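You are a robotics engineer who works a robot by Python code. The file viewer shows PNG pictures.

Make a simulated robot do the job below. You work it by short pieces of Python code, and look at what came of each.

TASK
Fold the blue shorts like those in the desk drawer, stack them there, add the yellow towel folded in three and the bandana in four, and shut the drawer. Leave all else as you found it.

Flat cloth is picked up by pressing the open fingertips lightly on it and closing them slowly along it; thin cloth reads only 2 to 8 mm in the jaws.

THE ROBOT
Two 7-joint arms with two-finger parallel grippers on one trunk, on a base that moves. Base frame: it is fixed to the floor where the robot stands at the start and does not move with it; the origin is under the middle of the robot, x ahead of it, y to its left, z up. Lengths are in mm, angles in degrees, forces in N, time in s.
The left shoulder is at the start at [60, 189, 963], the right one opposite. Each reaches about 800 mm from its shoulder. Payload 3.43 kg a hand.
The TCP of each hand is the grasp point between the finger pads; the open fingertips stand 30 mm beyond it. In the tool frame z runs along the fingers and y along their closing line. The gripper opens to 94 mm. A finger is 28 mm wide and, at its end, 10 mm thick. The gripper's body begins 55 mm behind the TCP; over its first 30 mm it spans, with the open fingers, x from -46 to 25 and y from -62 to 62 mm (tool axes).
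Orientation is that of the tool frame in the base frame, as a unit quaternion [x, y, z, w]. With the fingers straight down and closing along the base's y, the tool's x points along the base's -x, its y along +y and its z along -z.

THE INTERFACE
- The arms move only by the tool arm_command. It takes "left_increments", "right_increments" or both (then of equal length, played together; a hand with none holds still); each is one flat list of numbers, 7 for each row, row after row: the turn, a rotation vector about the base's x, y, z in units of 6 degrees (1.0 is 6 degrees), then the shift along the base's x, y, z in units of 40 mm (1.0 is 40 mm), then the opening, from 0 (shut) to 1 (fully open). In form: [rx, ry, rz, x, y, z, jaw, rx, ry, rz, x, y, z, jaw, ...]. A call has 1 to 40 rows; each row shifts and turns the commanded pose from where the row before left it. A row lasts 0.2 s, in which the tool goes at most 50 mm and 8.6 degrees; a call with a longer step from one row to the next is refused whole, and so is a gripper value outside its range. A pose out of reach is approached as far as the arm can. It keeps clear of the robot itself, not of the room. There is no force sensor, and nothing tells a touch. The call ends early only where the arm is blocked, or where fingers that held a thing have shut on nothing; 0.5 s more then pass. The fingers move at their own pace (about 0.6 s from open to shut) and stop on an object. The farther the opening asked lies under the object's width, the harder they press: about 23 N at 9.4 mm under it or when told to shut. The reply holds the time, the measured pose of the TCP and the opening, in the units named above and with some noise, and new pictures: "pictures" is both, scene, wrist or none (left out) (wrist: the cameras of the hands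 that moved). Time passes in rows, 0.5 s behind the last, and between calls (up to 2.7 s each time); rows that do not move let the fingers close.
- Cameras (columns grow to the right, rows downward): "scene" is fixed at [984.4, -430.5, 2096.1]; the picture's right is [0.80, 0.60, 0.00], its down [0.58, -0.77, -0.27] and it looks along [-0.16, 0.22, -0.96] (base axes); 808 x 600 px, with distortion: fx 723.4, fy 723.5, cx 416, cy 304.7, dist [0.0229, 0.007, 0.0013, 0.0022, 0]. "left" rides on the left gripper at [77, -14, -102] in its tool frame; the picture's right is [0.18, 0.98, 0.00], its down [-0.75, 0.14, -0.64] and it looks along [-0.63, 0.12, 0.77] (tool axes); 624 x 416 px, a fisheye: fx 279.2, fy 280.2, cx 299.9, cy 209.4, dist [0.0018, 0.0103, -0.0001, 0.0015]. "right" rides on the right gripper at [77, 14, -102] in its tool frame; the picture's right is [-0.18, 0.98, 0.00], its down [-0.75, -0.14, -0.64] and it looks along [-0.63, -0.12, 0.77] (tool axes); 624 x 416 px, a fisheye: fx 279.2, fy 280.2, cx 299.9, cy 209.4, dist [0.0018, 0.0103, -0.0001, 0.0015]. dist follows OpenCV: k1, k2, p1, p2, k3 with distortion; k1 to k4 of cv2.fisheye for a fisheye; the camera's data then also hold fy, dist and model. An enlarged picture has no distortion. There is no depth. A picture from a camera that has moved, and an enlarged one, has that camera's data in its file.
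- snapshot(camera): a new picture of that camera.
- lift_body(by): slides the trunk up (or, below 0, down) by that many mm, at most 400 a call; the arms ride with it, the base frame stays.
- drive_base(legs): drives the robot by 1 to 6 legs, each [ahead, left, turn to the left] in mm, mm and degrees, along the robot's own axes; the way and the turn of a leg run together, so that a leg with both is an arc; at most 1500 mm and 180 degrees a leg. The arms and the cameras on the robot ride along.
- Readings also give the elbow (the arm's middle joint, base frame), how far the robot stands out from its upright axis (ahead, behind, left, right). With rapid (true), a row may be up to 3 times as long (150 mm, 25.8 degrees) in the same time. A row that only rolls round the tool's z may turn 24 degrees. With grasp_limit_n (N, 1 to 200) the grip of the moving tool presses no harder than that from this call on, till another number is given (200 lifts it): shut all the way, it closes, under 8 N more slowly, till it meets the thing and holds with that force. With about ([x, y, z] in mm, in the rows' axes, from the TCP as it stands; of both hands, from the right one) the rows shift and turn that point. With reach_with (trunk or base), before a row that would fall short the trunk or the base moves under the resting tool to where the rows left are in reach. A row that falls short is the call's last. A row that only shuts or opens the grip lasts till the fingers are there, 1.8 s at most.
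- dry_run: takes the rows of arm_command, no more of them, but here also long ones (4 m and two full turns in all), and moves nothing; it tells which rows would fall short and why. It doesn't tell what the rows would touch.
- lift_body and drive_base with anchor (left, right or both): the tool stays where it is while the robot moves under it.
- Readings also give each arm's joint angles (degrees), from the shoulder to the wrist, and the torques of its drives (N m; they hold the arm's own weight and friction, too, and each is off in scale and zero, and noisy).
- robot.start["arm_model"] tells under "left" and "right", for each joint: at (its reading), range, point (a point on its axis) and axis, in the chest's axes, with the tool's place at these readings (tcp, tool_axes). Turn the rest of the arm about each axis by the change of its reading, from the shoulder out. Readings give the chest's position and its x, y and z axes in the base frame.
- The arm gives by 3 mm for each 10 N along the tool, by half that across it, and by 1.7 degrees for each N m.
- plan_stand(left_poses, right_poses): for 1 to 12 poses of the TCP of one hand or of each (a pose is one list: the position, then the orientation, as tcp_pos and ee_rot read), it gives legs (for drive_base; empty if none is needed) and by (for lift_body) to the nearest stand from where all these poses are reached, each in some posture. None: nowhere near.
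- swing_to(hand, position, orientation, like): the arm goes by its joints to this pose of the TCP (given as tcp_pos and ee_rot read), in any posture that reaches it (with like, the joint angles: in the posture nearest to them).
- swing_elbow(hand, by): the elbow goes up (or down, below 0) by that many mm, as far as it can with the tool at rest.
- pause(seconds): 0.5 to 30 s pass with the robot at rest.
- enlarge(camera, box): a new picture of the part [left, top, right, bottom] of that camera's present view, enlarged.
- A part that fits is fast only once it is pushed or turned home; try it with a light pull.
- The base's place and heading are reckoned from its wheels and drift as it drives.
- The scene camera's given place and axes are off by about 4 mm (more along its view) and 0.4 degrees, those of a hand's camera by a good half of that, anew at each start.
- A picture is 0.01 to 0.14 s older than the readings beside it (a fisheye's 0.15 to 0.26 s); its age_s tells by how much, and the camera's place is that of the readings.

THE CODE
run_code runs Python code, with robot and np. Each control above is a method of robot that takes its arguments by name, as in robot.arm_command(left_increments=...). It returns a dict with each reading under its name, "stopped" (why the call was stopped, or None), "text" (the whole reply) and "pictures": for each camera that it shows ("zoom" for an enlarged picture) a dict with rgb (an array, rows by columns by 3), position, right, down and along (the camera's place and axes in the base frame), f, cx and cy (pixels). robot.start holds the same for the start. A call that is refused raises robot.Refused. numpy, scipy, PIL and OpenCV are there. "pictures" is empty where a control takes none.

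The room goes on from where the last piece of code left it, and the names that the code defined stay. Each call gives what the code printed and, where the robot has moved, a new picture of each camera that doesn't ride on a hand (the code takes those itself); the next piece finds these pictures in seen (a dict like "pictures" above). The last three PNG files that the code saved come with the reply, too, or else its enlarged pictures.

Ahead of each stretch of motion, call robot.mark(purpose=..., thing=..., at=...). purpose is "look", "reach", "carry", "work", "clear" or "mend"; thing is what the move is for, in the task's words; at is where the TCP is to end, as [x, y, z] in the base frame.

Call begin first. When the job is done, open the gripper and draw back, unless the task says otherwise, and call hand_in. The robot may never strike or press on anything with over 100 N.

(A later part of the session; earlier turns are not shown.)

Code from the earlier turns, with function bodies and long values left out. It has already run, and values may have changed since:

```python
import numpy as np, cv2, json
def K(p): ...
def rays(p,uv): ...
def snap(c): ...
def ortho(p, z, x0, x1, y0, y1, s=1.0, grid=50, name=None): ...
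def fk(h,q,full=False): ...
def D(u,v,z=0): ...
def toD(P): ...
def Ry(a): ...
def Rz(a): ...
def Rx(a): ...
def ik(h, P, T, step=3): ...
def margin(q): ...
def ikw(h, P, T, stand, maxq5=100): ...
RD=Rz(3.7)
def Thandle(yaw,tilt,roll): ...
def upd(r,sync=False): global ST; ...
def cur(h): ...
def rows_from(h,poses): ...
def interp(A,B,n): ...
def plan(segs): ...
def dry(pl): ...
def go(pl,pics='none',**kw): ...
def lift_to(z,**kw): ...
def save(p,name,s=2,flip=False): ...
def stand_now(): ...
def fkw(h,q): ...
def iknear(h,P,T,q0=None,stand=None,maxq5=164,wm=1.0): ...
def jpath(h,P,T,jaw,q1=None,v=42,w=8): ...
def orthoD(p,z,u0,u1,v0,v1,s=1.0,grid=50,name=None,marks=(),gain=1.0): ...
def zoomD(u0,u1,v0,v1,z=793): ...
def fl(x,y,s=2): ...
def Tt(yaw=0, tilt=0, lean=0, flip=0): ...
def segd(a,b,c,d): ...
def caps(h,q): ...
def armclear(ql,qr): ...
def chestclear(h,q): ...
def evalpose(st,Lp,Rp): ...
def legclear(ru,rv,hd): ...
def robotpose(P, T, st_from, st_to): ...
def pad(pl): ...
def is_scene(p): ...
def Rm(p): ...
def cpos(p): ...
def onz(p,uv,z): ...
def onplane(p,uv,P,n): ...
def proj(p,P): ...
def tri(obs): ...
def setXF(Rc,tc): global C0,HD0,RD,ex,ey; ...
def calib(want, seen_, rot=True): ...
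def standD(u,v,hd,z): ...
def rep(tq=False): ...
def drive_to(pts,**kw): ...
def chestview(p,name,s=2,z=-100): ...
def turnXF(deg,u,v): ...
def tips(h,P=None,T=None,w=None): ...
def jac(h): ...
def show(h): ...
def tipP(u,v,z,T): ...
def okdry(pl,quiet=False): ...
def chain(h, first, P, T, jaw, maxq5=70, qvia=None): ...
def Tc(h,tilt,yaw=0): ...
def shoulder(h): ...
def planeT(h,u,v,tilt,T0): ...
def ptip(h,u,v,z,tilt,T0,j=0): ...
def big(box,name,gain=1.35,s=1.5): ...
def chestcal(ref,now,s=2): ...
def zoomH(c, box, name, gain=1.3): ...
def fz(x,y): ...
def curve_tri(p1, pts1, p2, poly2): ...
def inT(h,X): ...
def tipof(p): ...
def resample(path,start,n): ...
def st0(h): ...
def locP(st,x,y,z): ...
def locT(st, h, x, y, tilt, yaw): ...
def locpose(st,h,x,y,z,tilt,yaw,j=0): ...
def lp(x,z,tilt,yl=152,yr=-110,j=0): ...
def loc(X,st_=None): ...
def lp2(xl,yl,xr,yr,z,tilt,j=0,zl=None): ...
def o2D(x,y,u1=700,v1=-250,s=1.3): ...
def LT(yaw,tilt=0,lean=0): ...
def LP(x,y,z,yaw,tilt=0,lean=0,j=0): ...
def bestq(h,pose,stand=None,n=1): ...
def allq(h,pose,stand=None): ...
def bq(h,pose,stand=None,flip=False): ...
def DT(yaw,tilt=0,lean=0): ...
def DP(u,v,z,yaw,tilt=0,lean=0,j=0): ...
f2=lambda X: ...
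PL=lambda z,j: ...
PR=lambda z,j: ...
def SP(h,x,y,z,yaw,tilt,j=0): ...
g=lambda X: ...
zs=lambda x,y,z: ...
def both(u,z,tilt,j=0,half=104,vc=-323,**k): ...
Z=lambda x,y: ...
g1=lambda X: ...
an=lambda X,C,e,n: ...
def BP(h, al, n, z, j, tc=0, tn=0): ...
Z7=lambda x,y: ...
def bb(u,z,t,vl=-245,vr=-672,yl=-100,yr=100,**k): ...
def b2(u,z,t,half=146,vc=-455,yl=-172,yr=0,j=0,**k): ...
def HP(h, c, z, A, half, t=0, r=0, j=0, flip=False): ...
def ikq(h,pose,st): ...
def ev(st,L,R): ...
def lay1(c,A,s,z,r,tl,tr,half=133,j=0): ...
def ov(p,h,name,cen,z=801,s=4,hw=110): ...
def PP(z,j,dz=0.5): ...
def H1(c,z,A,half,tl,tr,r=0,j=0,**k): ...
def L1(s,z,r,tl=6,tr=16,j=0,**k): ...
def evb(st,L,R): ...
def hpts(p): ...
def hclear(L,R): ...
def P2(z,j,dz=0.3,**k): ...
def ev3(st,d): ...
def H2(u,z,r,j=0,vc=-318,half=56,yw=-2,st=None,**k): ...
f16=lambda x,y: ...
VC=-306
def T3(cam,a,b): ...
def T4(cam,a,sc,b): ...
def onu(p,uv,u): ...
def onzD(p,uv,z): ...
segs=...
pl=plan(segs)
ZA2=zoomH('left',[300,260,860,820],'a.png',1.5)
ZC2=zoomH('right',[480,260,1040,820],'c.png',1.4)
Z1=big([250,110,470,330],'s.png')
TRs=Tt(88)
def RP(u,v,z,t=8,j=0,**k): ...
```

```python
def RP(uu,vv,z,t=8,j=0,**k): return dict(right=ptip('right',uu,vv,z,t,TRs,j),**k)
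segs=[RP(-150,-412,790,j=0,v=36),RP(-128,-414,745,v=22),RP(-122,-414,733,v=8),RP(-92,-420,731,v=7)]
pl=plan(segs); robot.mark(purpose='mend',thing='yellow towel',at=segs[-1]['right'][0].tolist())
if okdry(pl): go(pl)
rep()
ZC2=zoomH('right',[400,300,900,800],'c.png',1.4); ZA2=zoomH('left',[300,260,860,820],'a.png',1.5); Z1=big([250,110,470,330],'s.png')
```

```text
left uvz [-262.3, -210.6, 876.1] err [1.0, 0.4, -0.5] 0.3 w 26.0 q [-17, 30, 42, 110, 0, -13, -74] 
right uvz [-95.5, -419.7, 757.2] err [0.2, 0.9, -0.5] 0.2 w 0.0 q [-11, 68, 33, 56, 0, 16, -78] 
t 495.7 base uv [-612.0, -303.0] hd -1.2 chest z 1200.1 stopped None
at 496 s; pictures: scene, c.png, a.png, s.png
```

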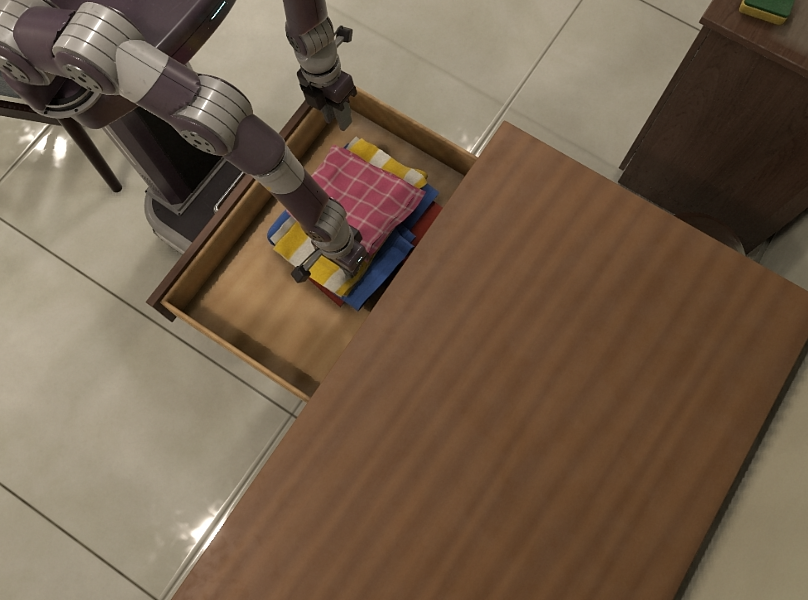

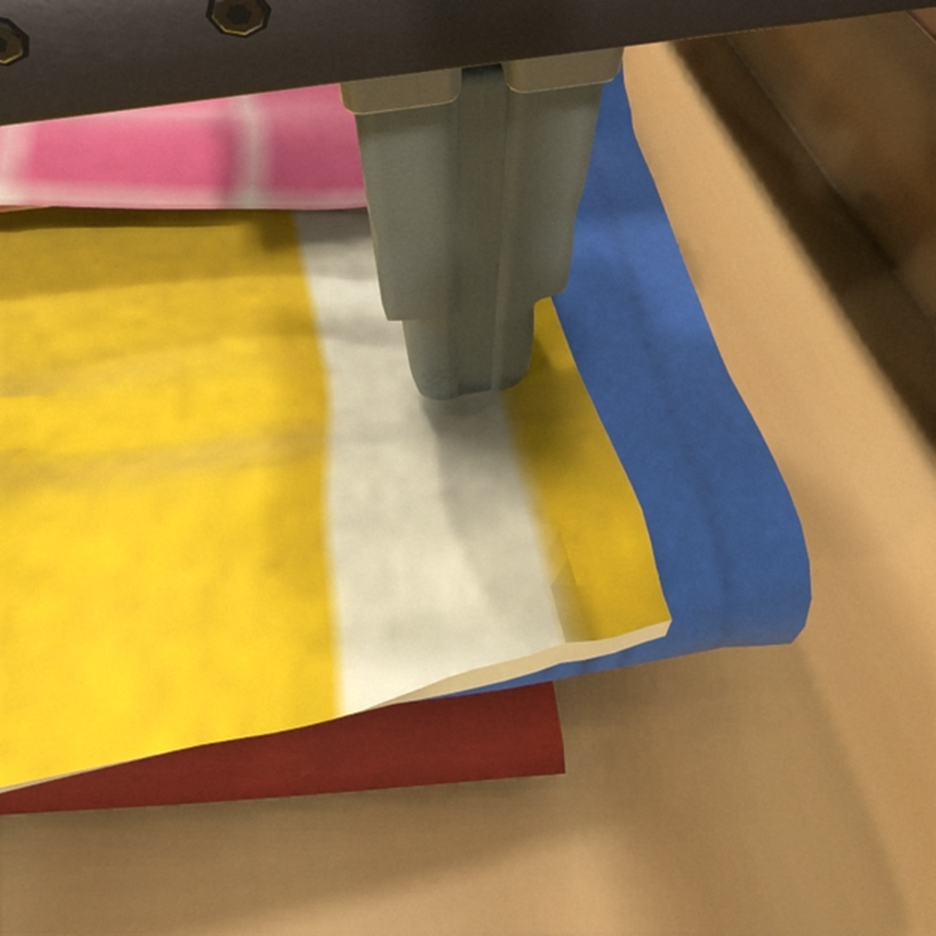

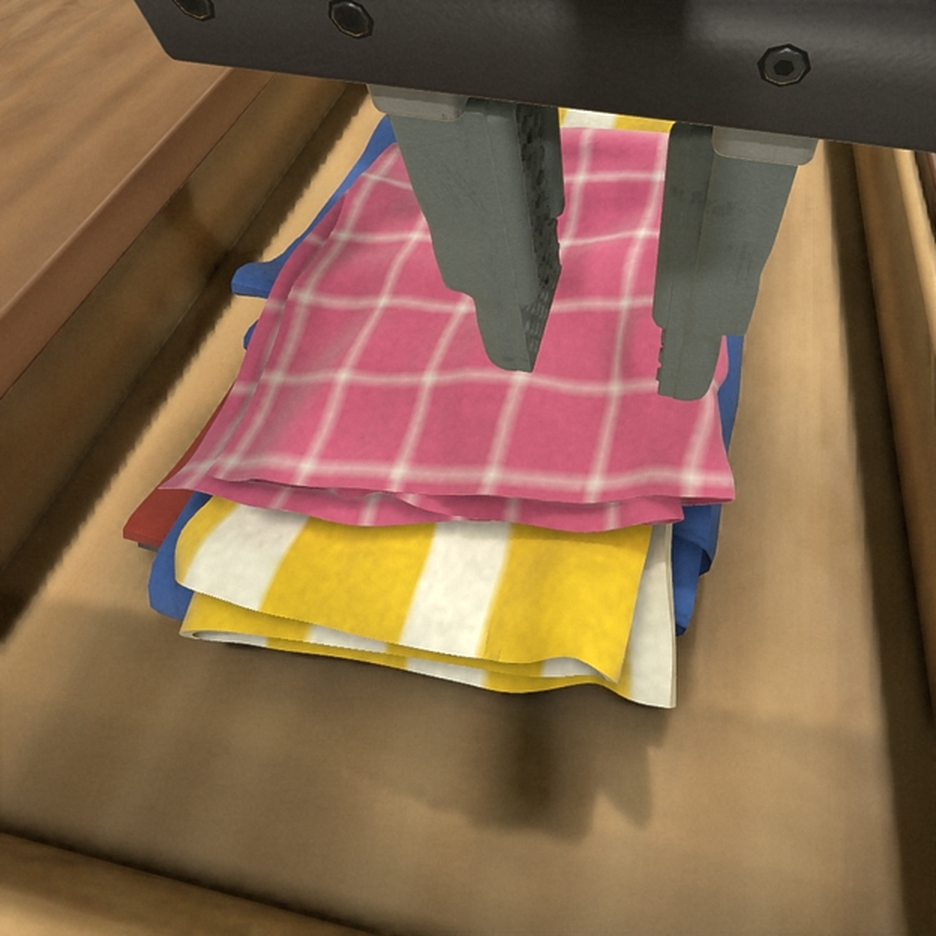

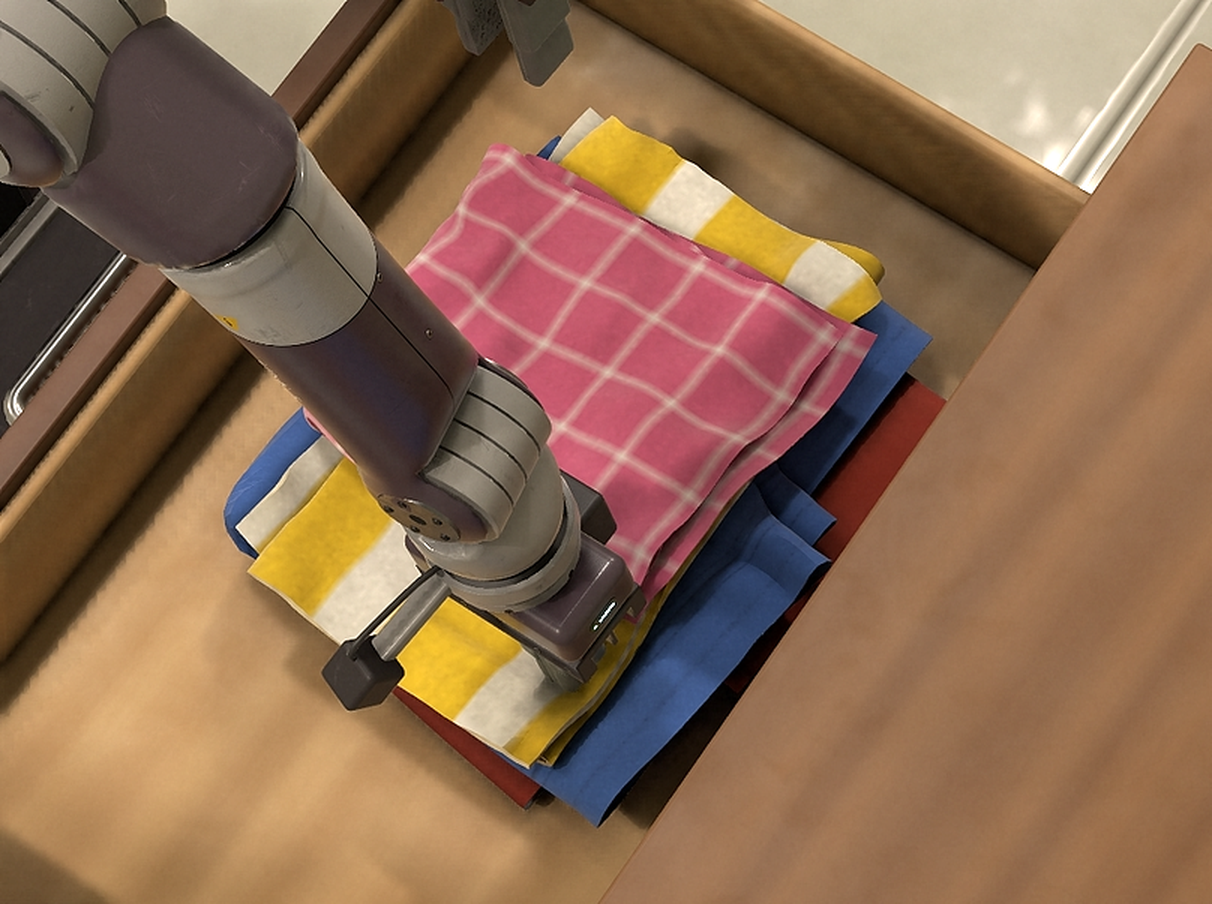

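```python
segs=[RP(-92,-421,760,v=16),RP(-140,-440,850,t=9,j=0.0,v=40)]
pl=plan(segs); robot.mark(purpose='clear',thing='yellow towel',at=segs[-1]['right'][0].tolist())
if okdry(pl): go(pl)
rep()
ZC2=zoomH('right',[200,220,800,820],'c.png',1.4); Z1=big([250,110,470,330],'s.png'); save(snap('right'),'r.png',2,True)
def PU(h,u,vv,z,tilt=22,yaw=0,j=0):
    T=Thandle(yaw,tilt,90); 
    if (RD.T@T[:,0])[1]*(1 if h=='left' else -1)<0: T=Thandle(yaw,tilt,-90)
    return (D(u,vv,z)-T[:,2]*30,T,j)
for zc in (1200,1127):
  for dv in (340,380,420,456):
    st=standD(-625,-377-dv,0,zc); o=[]
    for u in (-410,-375,-280,-180,-80,20):
        q=ikq('left',PU('left',u,-377,738),st)
        o.append(None if q is None else (int(margin(q)),int(chestclear('left',q))))
    print(zc,dv,o)
```

```text
left uvz [-262.5, -210.7, 876.1] err [0.8, 0.3, -0.5] 0.3 w 26.0 q [-17, 31, 42, 110, 0, -13, -74] 
right uvz [-143.3, -439.2, 875.5] err [0.9, 1.4, -1.2] 0.2 w 0.0 q [-9, 37, 42, 81, -1, 10, -80] 
t 497.2 base uv [-612.0, -303.0] hd -1.2 chest z 1200.1 stopped None
1200 340 [(16, 61), (28, 82), (35, 107), (37, 151), (48, 197), (41, 237)]
1200 380 [(21, 86), (30, 101), (40, 134), (41, 177), (50, 222), (39, 249)]
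1200 420 [(24, 109), (32, 121), (43, 157), (45, 200), (51, 242), (32, 259)]
1200 456 [(25, 121), (33, 141), (45, 181), (48, 223), (44, 253), (22, 263)]
1127 340 [(16, 50), (28, 58), (33, 74), (34, 133), (45, 209), (53, 251)]
1127 380 [(21, 82), (30, 86), (38, 107), (40, 166), (48, 230), (52, 264)]
1127 420 [(24, 110), (32, 117), (42, 145), (43, 204), (51, 242), (47, 280)]
1127 456 [(25, 136), (33, 144), (44, 181), (46, 232), (54, 262), (40, 290)]
at 497 s; pictures: scene, c.png, s.png, r.png
```

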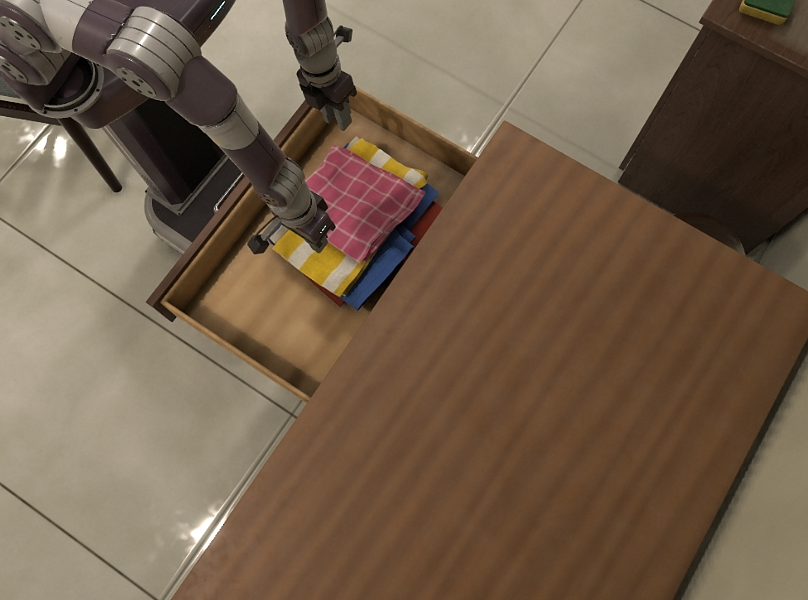

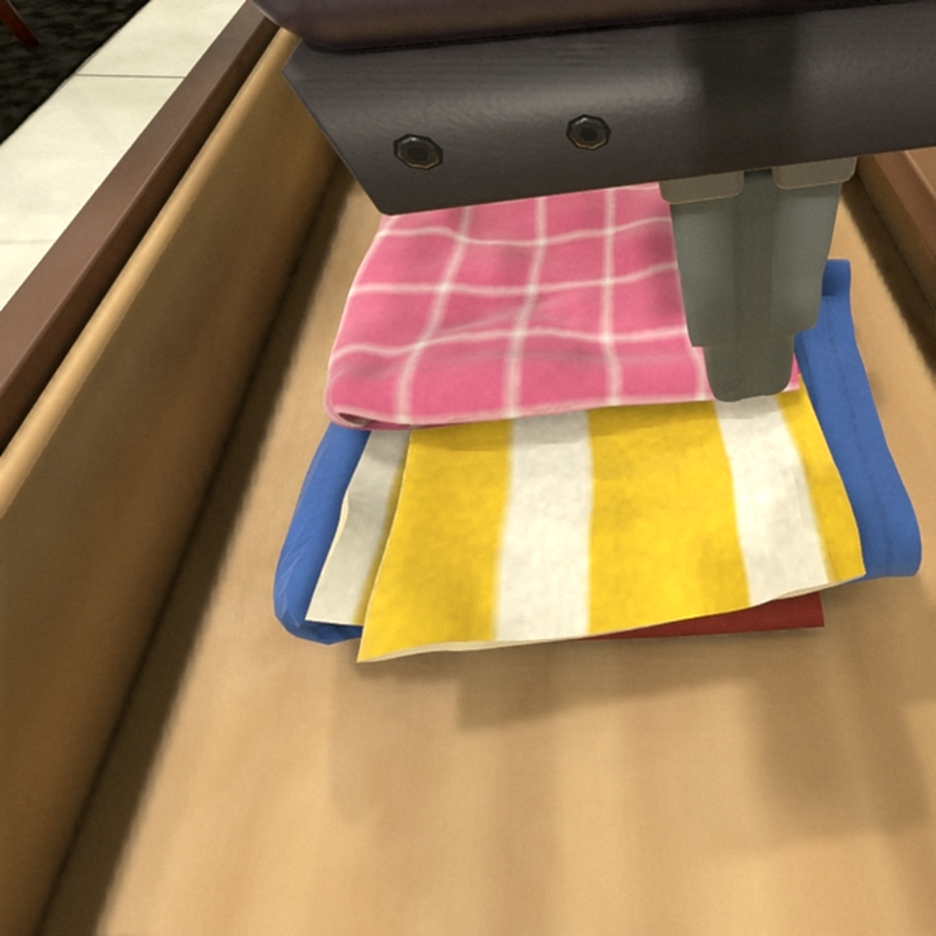

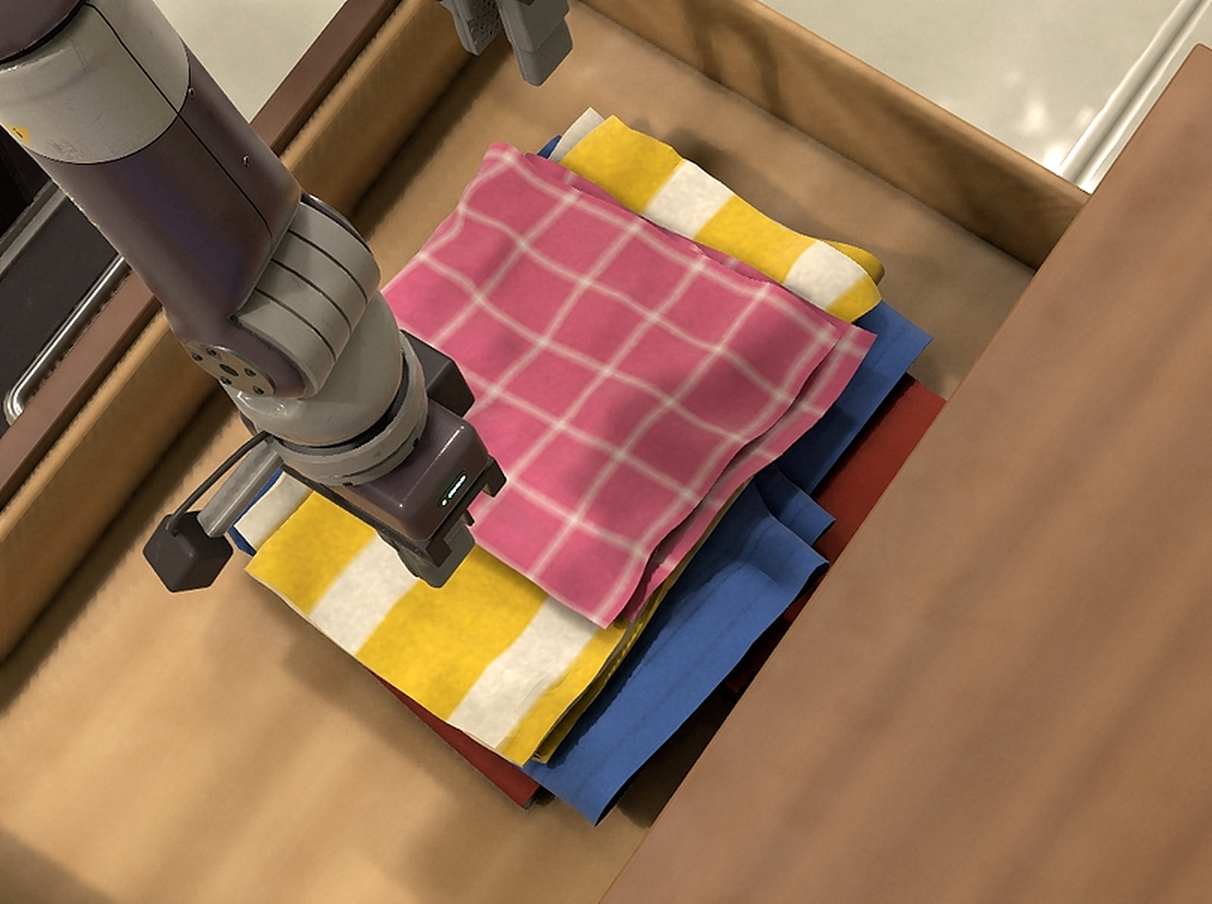

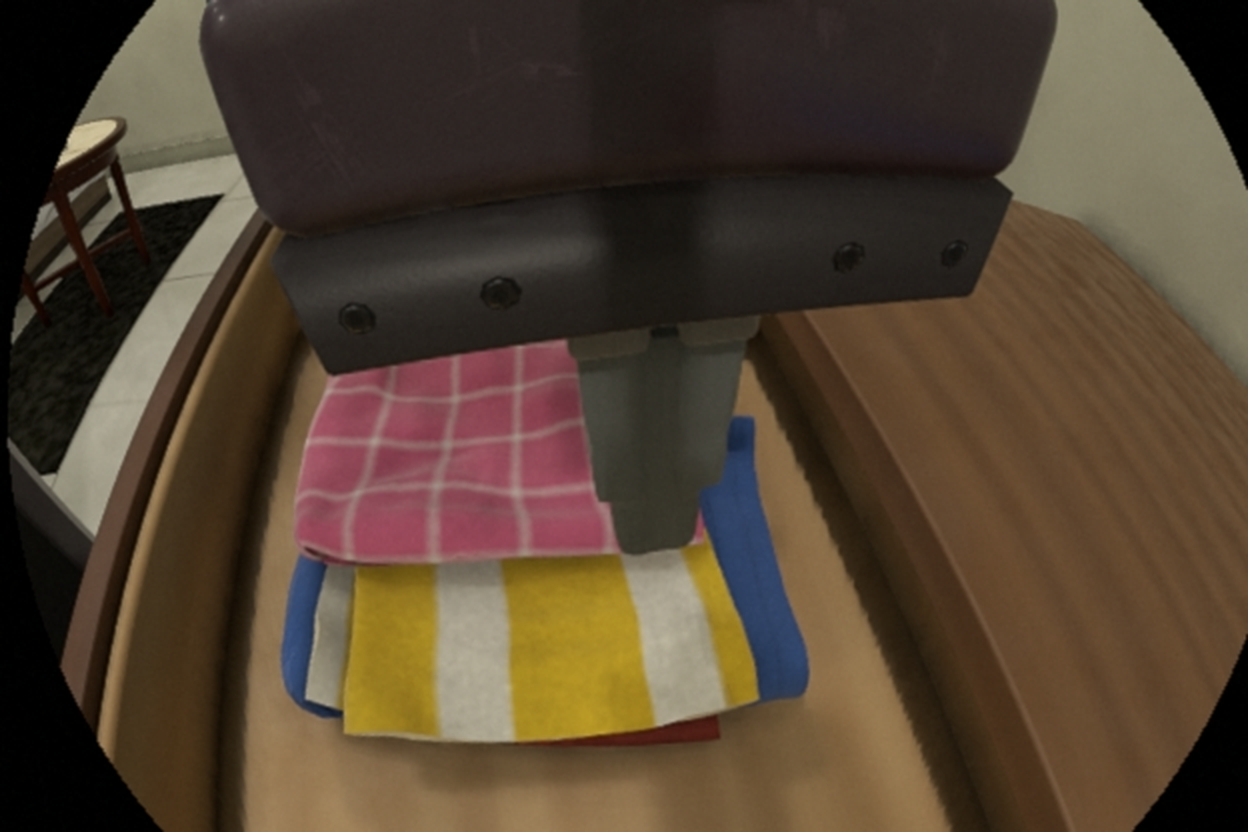

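```python
robot.mark(purpose='reach',thing='drawer',at=PU('left',-385,-377,733,20)[0].tolist())
print(legclear(-625,-775,0))
r=drive_to([(-625,-775,0)]); rep()
def drawclear(p):
    Q=np.array([toD(x) for x in hpts(p)])
    lo=np.array([-378,-700,600]);hi=np.array([10,-55,775]); d=np.maximum(np.maximum(lo-Q,Q-hi),0)
    lo2=np.array([-422,-455,704]);hi2=np.array([-375,-300,718]); d2=np.maximum(np.maximum(lo2-Q,Q-hi2),0)
    return int(min(np.linalg.norm(d,axis=1).min(),np.linalg.norm(d2,axis=1).min()))
pA=PU('left',-405,-377,815,30)
qA=iknear('left',pA[0],pA[1]); print(qA.round())
path=jpath('left',*pA); print(len(path),[drawclear(p) for p in path]); print([g1(tipof(p)).round().astype(int).tolist() for p in path][::2])
pB=PU('left',-400,-377,748,20); path2=path+interp(path[-1],pB,3)
print([drawclear(p) for p in path2[-3:]],okdry(dict(left=path2)))
ps=snap('scene'); save(ps,'s.png',1.7)
```

```text
401.05984590831326
left uvz [-274.3, -673.3, 875.8] err [0.0, 0.0, 0.0] 0.0 w 26.0 q [-17, 31, 42, 110, 0, -13, -74] 
right uvz [-153.7, -901.4, 875.6] err [0.0, 0.0, 0.0] 0.0 w 0.0 q [-9, 37, 42, 81, -1, 11, -80] 
t 500.1 base uv [-626.0, -775.0] hd -0.8 chest z 1199.9 stopped None
[ 104.   61.   47.   94.  -90.  -57. -116.]
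14 [56, 46, 37, 29, 21, 14, 9, 5, 3, 4, 6, 11, 24, 43]
[[-254, -638, 840], [-242, -566, 823], [-251, -500, 808], [-276, -448, 798], [-311, -410, 794], [-350, -387, 797], [-389, -378, 808]]
[30, 19, 16] True
at 500 s; pictures: scene, s.png
```

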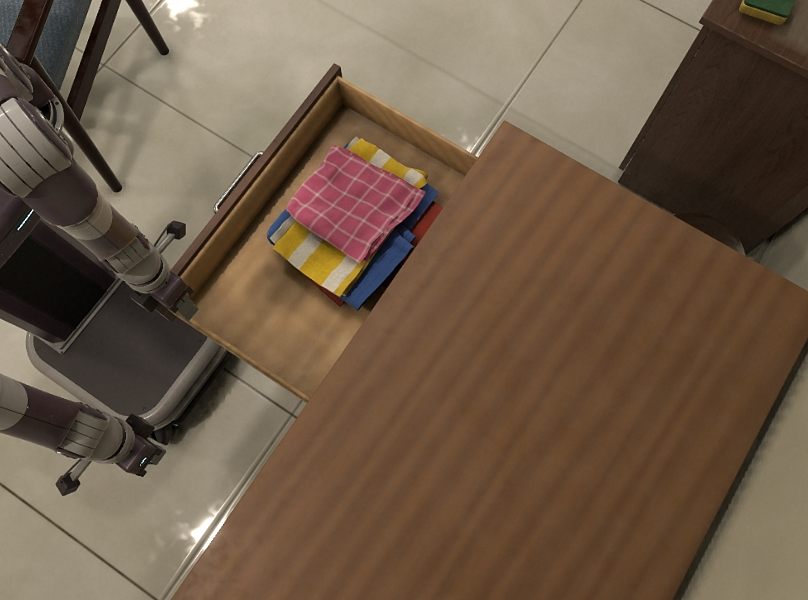

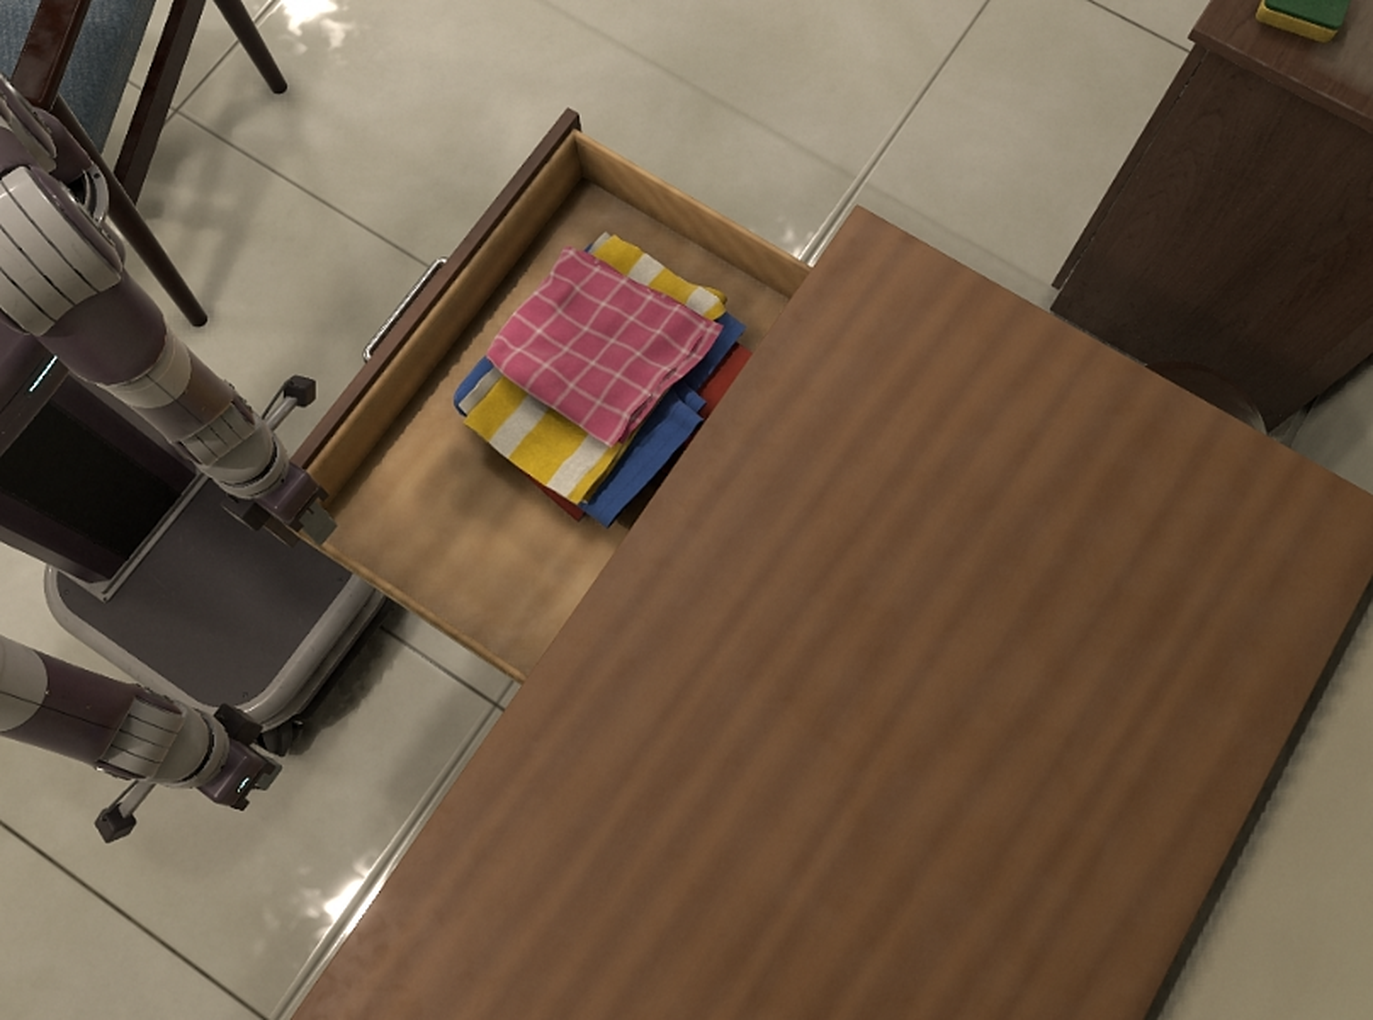

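```python
pA=PU('left',-425,-377,805,24)
path=jpath('left',*pA,v=40,w=7.5); n=len(path)
path=[(p[0]+np.array([0,0,48*np.sin(np.pi*((k+1)/n)**1.25)]),p[1],p[2]) for k,p in enumerate(path)]
cl=[drawclear(p) for p in path]; print(n,cl,max(np.linalg.norm(a[0]-b[0]) for a,b in zip(path[1:],path[:-1])))
if min(cl)>25 and okdry(dict(left=path)): go(dict(left=path))
rep(True)
pl_=snap('left'); save(pl_,'l.png',2,False); Z1=big([150,40,400,330],'s.png',s=1.5)
```

```text
16 [60, 57, 54, 52, 51, 49, 48, 46, 43, 40, 36, 32, 28, 29, 40, 55] 36.033749614820884
left uvz [-453.1, -377.6, 817.1] err [-0.7, -0.6, -0.1] 0.1 w 0.0 q [112, 67, 46, 87, -101, -60, -112] ('tq', [-0.25, -10.91, -2.73, 1.74, -0.18, -0.99, -0.07])
right uvz [-154.2, -901.3, 875.9] err [-0.5, 0.2, 0.3] 0.0 w 0.0 q [-9, 38, 42, 81, -1, 11, -80] ('tq', [-1.09, -20.33, -11.53, -1.93, -0.23, -0.28, -0.02])
t 503.9 base uv [-626.0, -775.0] hd -0.8 chest z 1200.0 stopped None
at 504 s; pictures: scene, l.png, s.png
```

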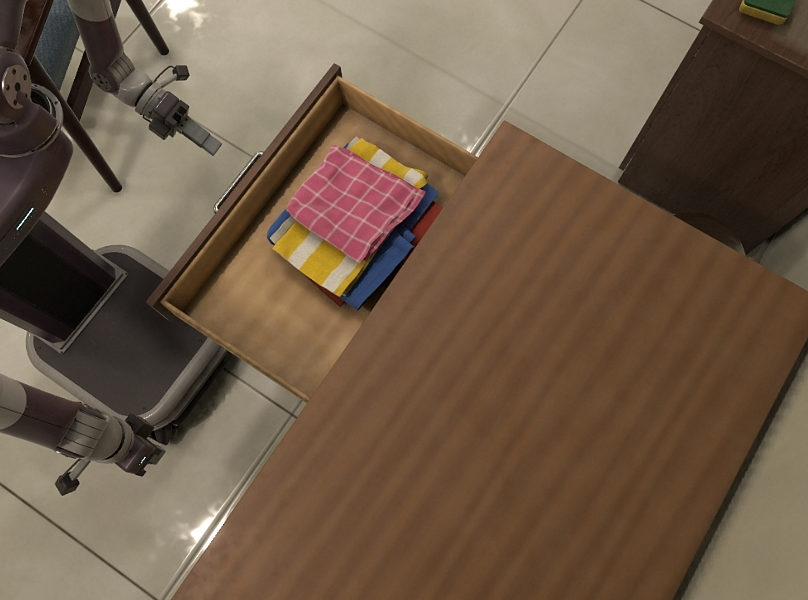

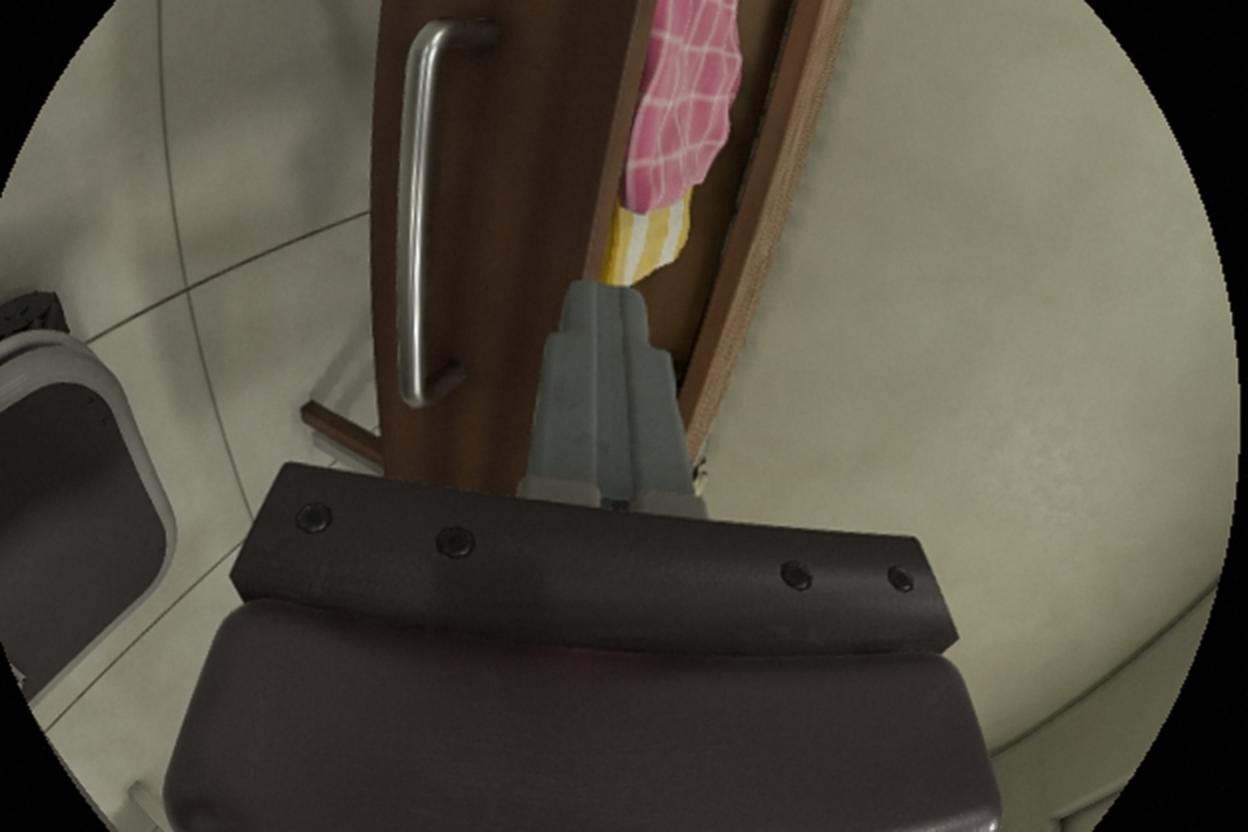

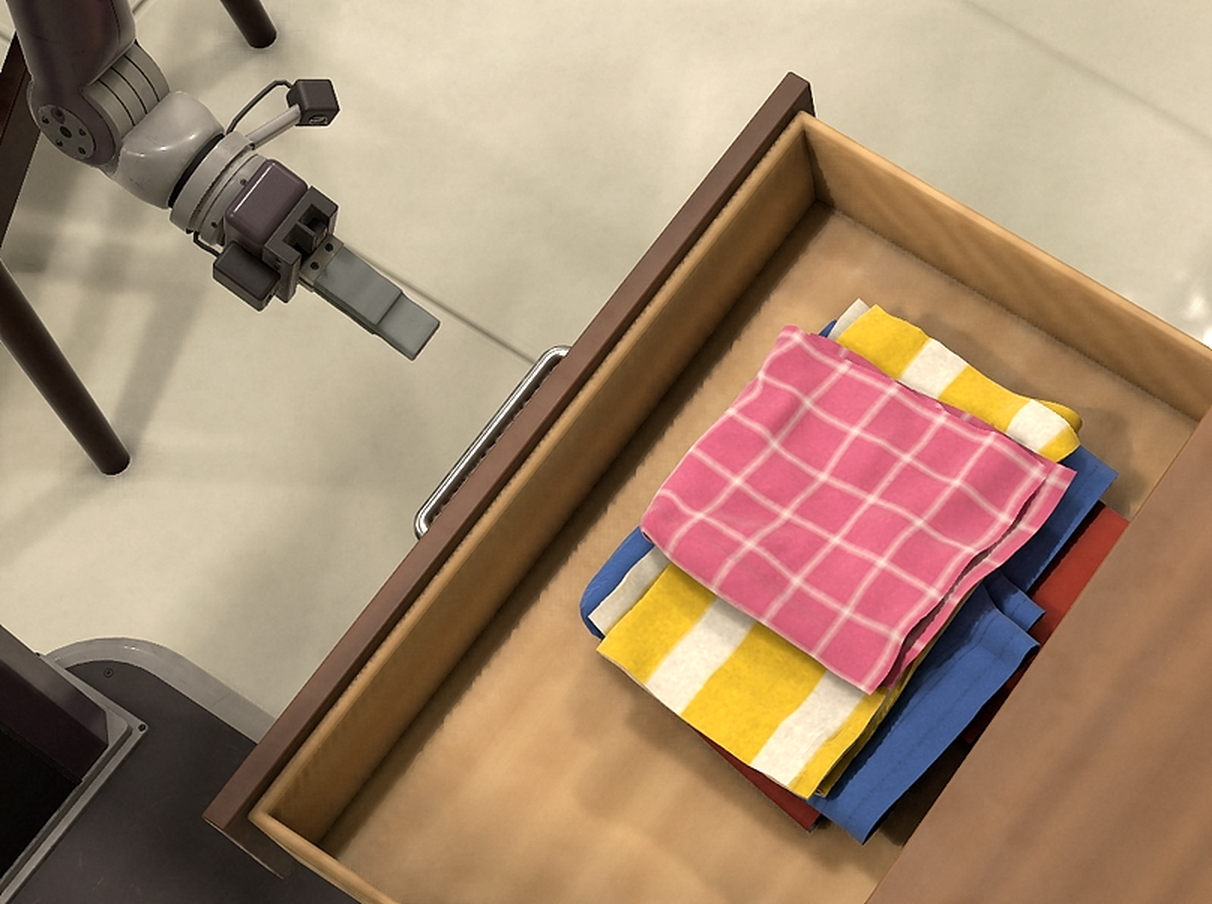

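```python
h2=lambda x,y:((x+.5)/2-.5,(y+.5)/2-.5)
print('bar',onzD(pl_,h2(427,45),711),onzD(pl_,h2(413,390),711))
print('feet',onzD(pl_,h2(490,35),711),onzD(pl_,h2(458,375),711))
print('scene bar',onzD(Z1,Z(553,356),706),onzD(Z1,Z(421,522),706))
print('scene tip',onzD(Z1,Z(428,341),813),[g1(t) for t in tips('left')])
print('scene panel top outer',onzD(Z1,Z(791,72),765),onzD(Z1,Z(204,816),765))
for uv in ((640,0),(610,150),(585,275)): print('panel top',onu(pl_,h2(*uv),-377),onzD(pl_,h2(*uv),765))
for uv in ((796,0),(740,205),(686,392)): print('desk low',onu(pl_,h2(*uv),0))
for uv in ((828,0),(765,225),(692,440)): print('desk top',onu(pl_,h2(*uv),0))
```

```text
bar [-392.4 -314.5  711. ] [-393.2 -464.7  711. ]
feet [-354.5 -310.4  711. ] [-356.  -477.9  711. ]
scene bar [-412.7 -306.1  706. ] [-413.3 -452.1  706. ]
scene tip [-432.5 -373.3  813. ] [array([-425.7, -364.6,  804.9]), array([-425.7, -390.6,  804.9]), array([-425.7, -364.6,  804.9]), array([-425.7, -390.6,  804.9])]
scene panel top outer [-375.9  -65.5  765. ] [-377.  -691.5  765. ]
panel top [-377.  -290.   778.7] [-341.2 -287.6  765. ]
panel top [-377.  -341.4  779.2] [-339.5 -349.8  765. ]
panel top [-377.  -389.1  779.1] [-339.9 -407.5  765. ]
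desk low [   0.  -229.1  778.9]
desk low [   0.  -440.2  781.9]
desk low [   0.  -673.5  789.1]
desk top [   0.  -220.1  806.5]
desk top [   0.  -450.8  811.8]
desk top [   0.  -736.6  816.3]
at 504 s; pictures: none, as the robot has not moved
```

```python
pl_A=pl_
pl=plan([dict(left=PU('left',-412,-380,768,21),v=24),dict(left=PU('left',-394,-381,750,20),v=14)])
if okdry(pl): go(pl)
rep(True)
pl_=snap('left'); save(pl_,'l.png',2,False); save(pl_A,'l0.png',2,False)
```

```text
left uvz [-422.5, -381.6, 760.3] err [-0.3, -0.6, 0.0] 0.4 w 0.0 q [106, 83, 44, 73, -97, -66, -111] ('tq', [0.24, -10.88, -2.08, 2.0, -0.26, -1.09, -0.17])
right uvz [-154.2, -901.4, 875.9] err [-0.5, 0.1, 0.3] 0.0 w 0.0 q [-9, 38, 42, 81, -1, 11, -80] ('tq', [-0.84, -20.11, -11.76, -2.35, -0.14, -0.26, -0.06])
t 505.1 base uv [-626.0, -775.0] hd -0.8 chest z 1200.0 stopped None
at 505 s; pictures: scene, l.png, l0.png
```

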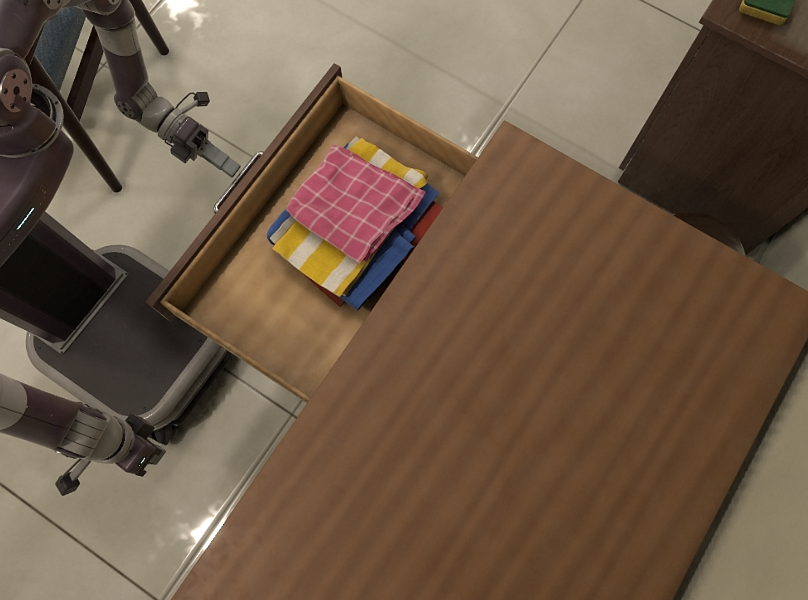

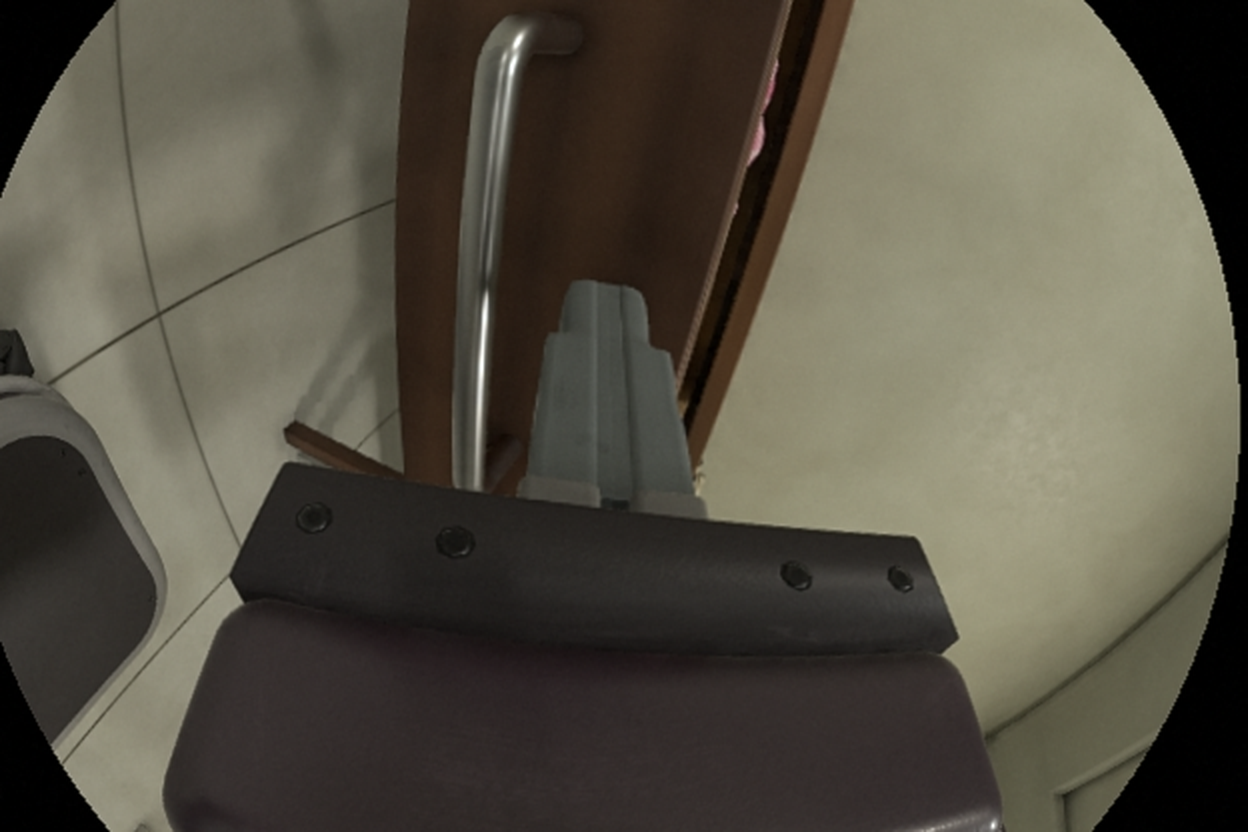

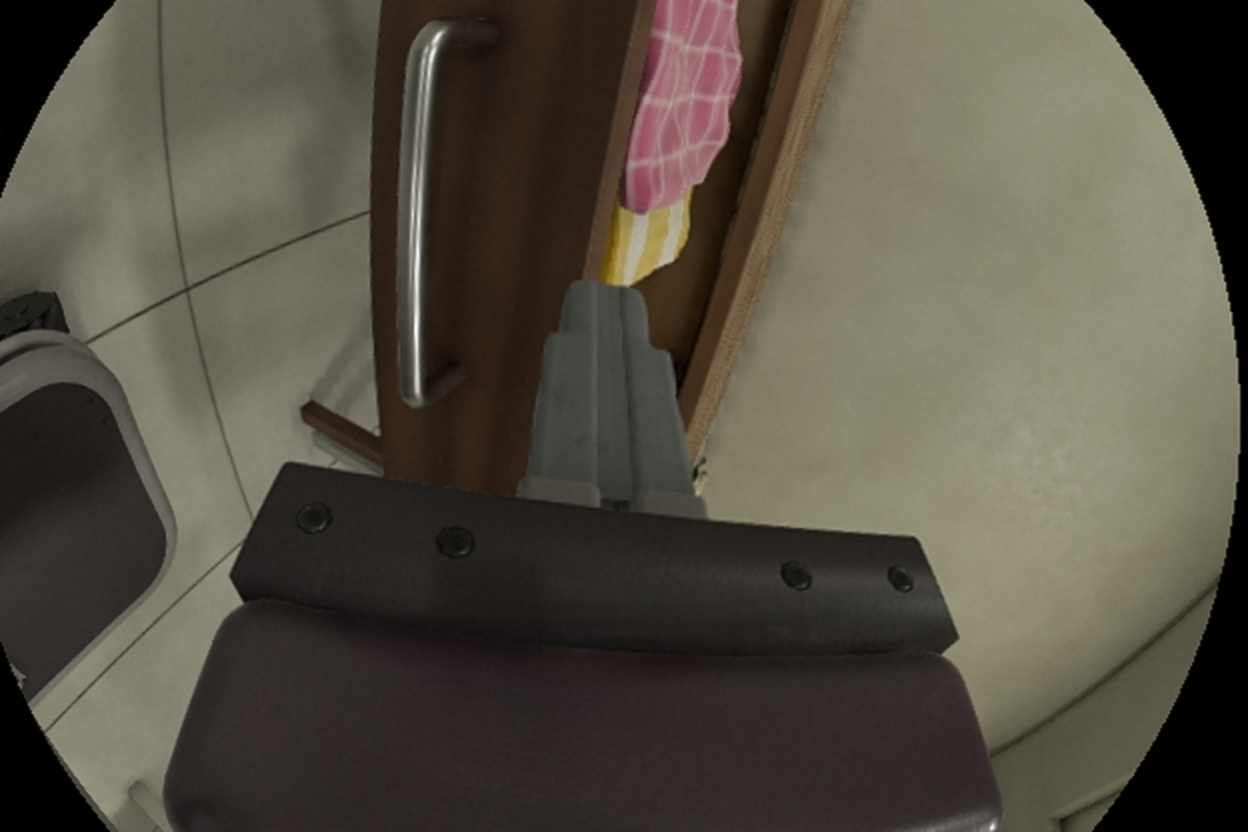

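```python
def T5(a,b):
    X,e=tri([(pl_A,[h2(*a)]),(pl_,[h2(*b)])]); return g1(X).tolist(),e
print('foot L',T5((490,35),(572,36))); print('bar L',T5((428,42),(505,42))); print('foot R',T5((458,372),(510,450)))
def lineuz(A,B):
    # edges along v: intersect the two views in the u-z plane
    L=[]
    for p,uv in ((pl_A,A),(pl_,B)):
        d=RD.T@rays(p,[h2(*uv)])[0]; o=toD(cpos(p)); L.append((o[[0,2]],d[[0,2]]))
    t=np.linalg.solve(np.array([L[0][1],-L[1][1]]).T,L[1][0]-L[0][0]); return (L[0][0]+t[0]*L[0][1]).round(1)
print('bar',lineuz((413,200),(483,200)),'panel top',lineuz((610,150),(745,150)),'panel bottom',lineuz((371,200),(395,200)),'desk low',lineuz((757,150),(789,150)),'desk top',lineuz((788,150),(811,150)))
for uv in ((822,0),(789,150),(692,400)): print('desk low',onu(pl_,h2(*uv),8))
```

```text
foot L ([-357.5, -310.0, 713.0], [0.3, 0.3])
bar L ([-388.3, -313.4, 707.9], [0.4, 0.4])
foot R ([-363.3, -471.1, 714.8], [1.3, 1.3])
bar [-390.6  708.3] panel top [-355.3  771. ] panel bottom [-347.8  642.7] desk low [-15.5 784.1] desk top [ 75.9 805.7]
desk low [   8.  -231.7  774.7]
desk low [   8.  -374.3  784.1]
desk low [   8.  -672.5  771.8]
at 505 s; pictures: none, as the robot has not moved
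```

```python
robot.mark(purpose='work',thing='drawer',at=PU('left',30,-384,738,20)[0].tolist())
full=plan([dict(left=PU('left',-366,-383,739,20),v=16),dict(left=PU('left',-345,-383,738,20),v=8),dict(left=PU('left',-215,-384,738,20),v=18),dict(left=PU('left',40,-384,738,20),v=22)])
print(okdry(full))
pl=plan([dict(left=PU('left',-366,-383,739,20),v=16),dict(left=PU('left',-345,-383,738,20),v=8),dict(left=PU('left',-215,-384,738,20),v=18)])
if okdry(pl): go(pl)
rep(True)
pl_=snap('left'); save(pl_,'l.png',1.6,False); Z1=big([250,110,490,350],'s.png',s=1.5)
```

```text
True
left uvz [-246.5, -385.9, 748.3] err [-3.3, -1.9, 0.0] 0.4 w 0.0 q [59, 85, 40, 69, -55, -78, -102] ('tq', [-1.01, -13.56, -6.33, -2.1, 0.05, -1.74, -0.08])
right uvz [-154.4, -901.6, 875.9] err [-0.7, -0.1, 0.3] 0.0 w 0.0 q [-9, 38, 40, 82, -1, 10, -80] ('tq', [-0.48, -19.81, -11.37, -2.44, -0.08, -0.23, -0.04])
t 508.1 base uv [-626.0, -775.0] hd -0.8 chest z 1197.7 stopped None
at 508 s; pictures: scene, l.png, s.png
```

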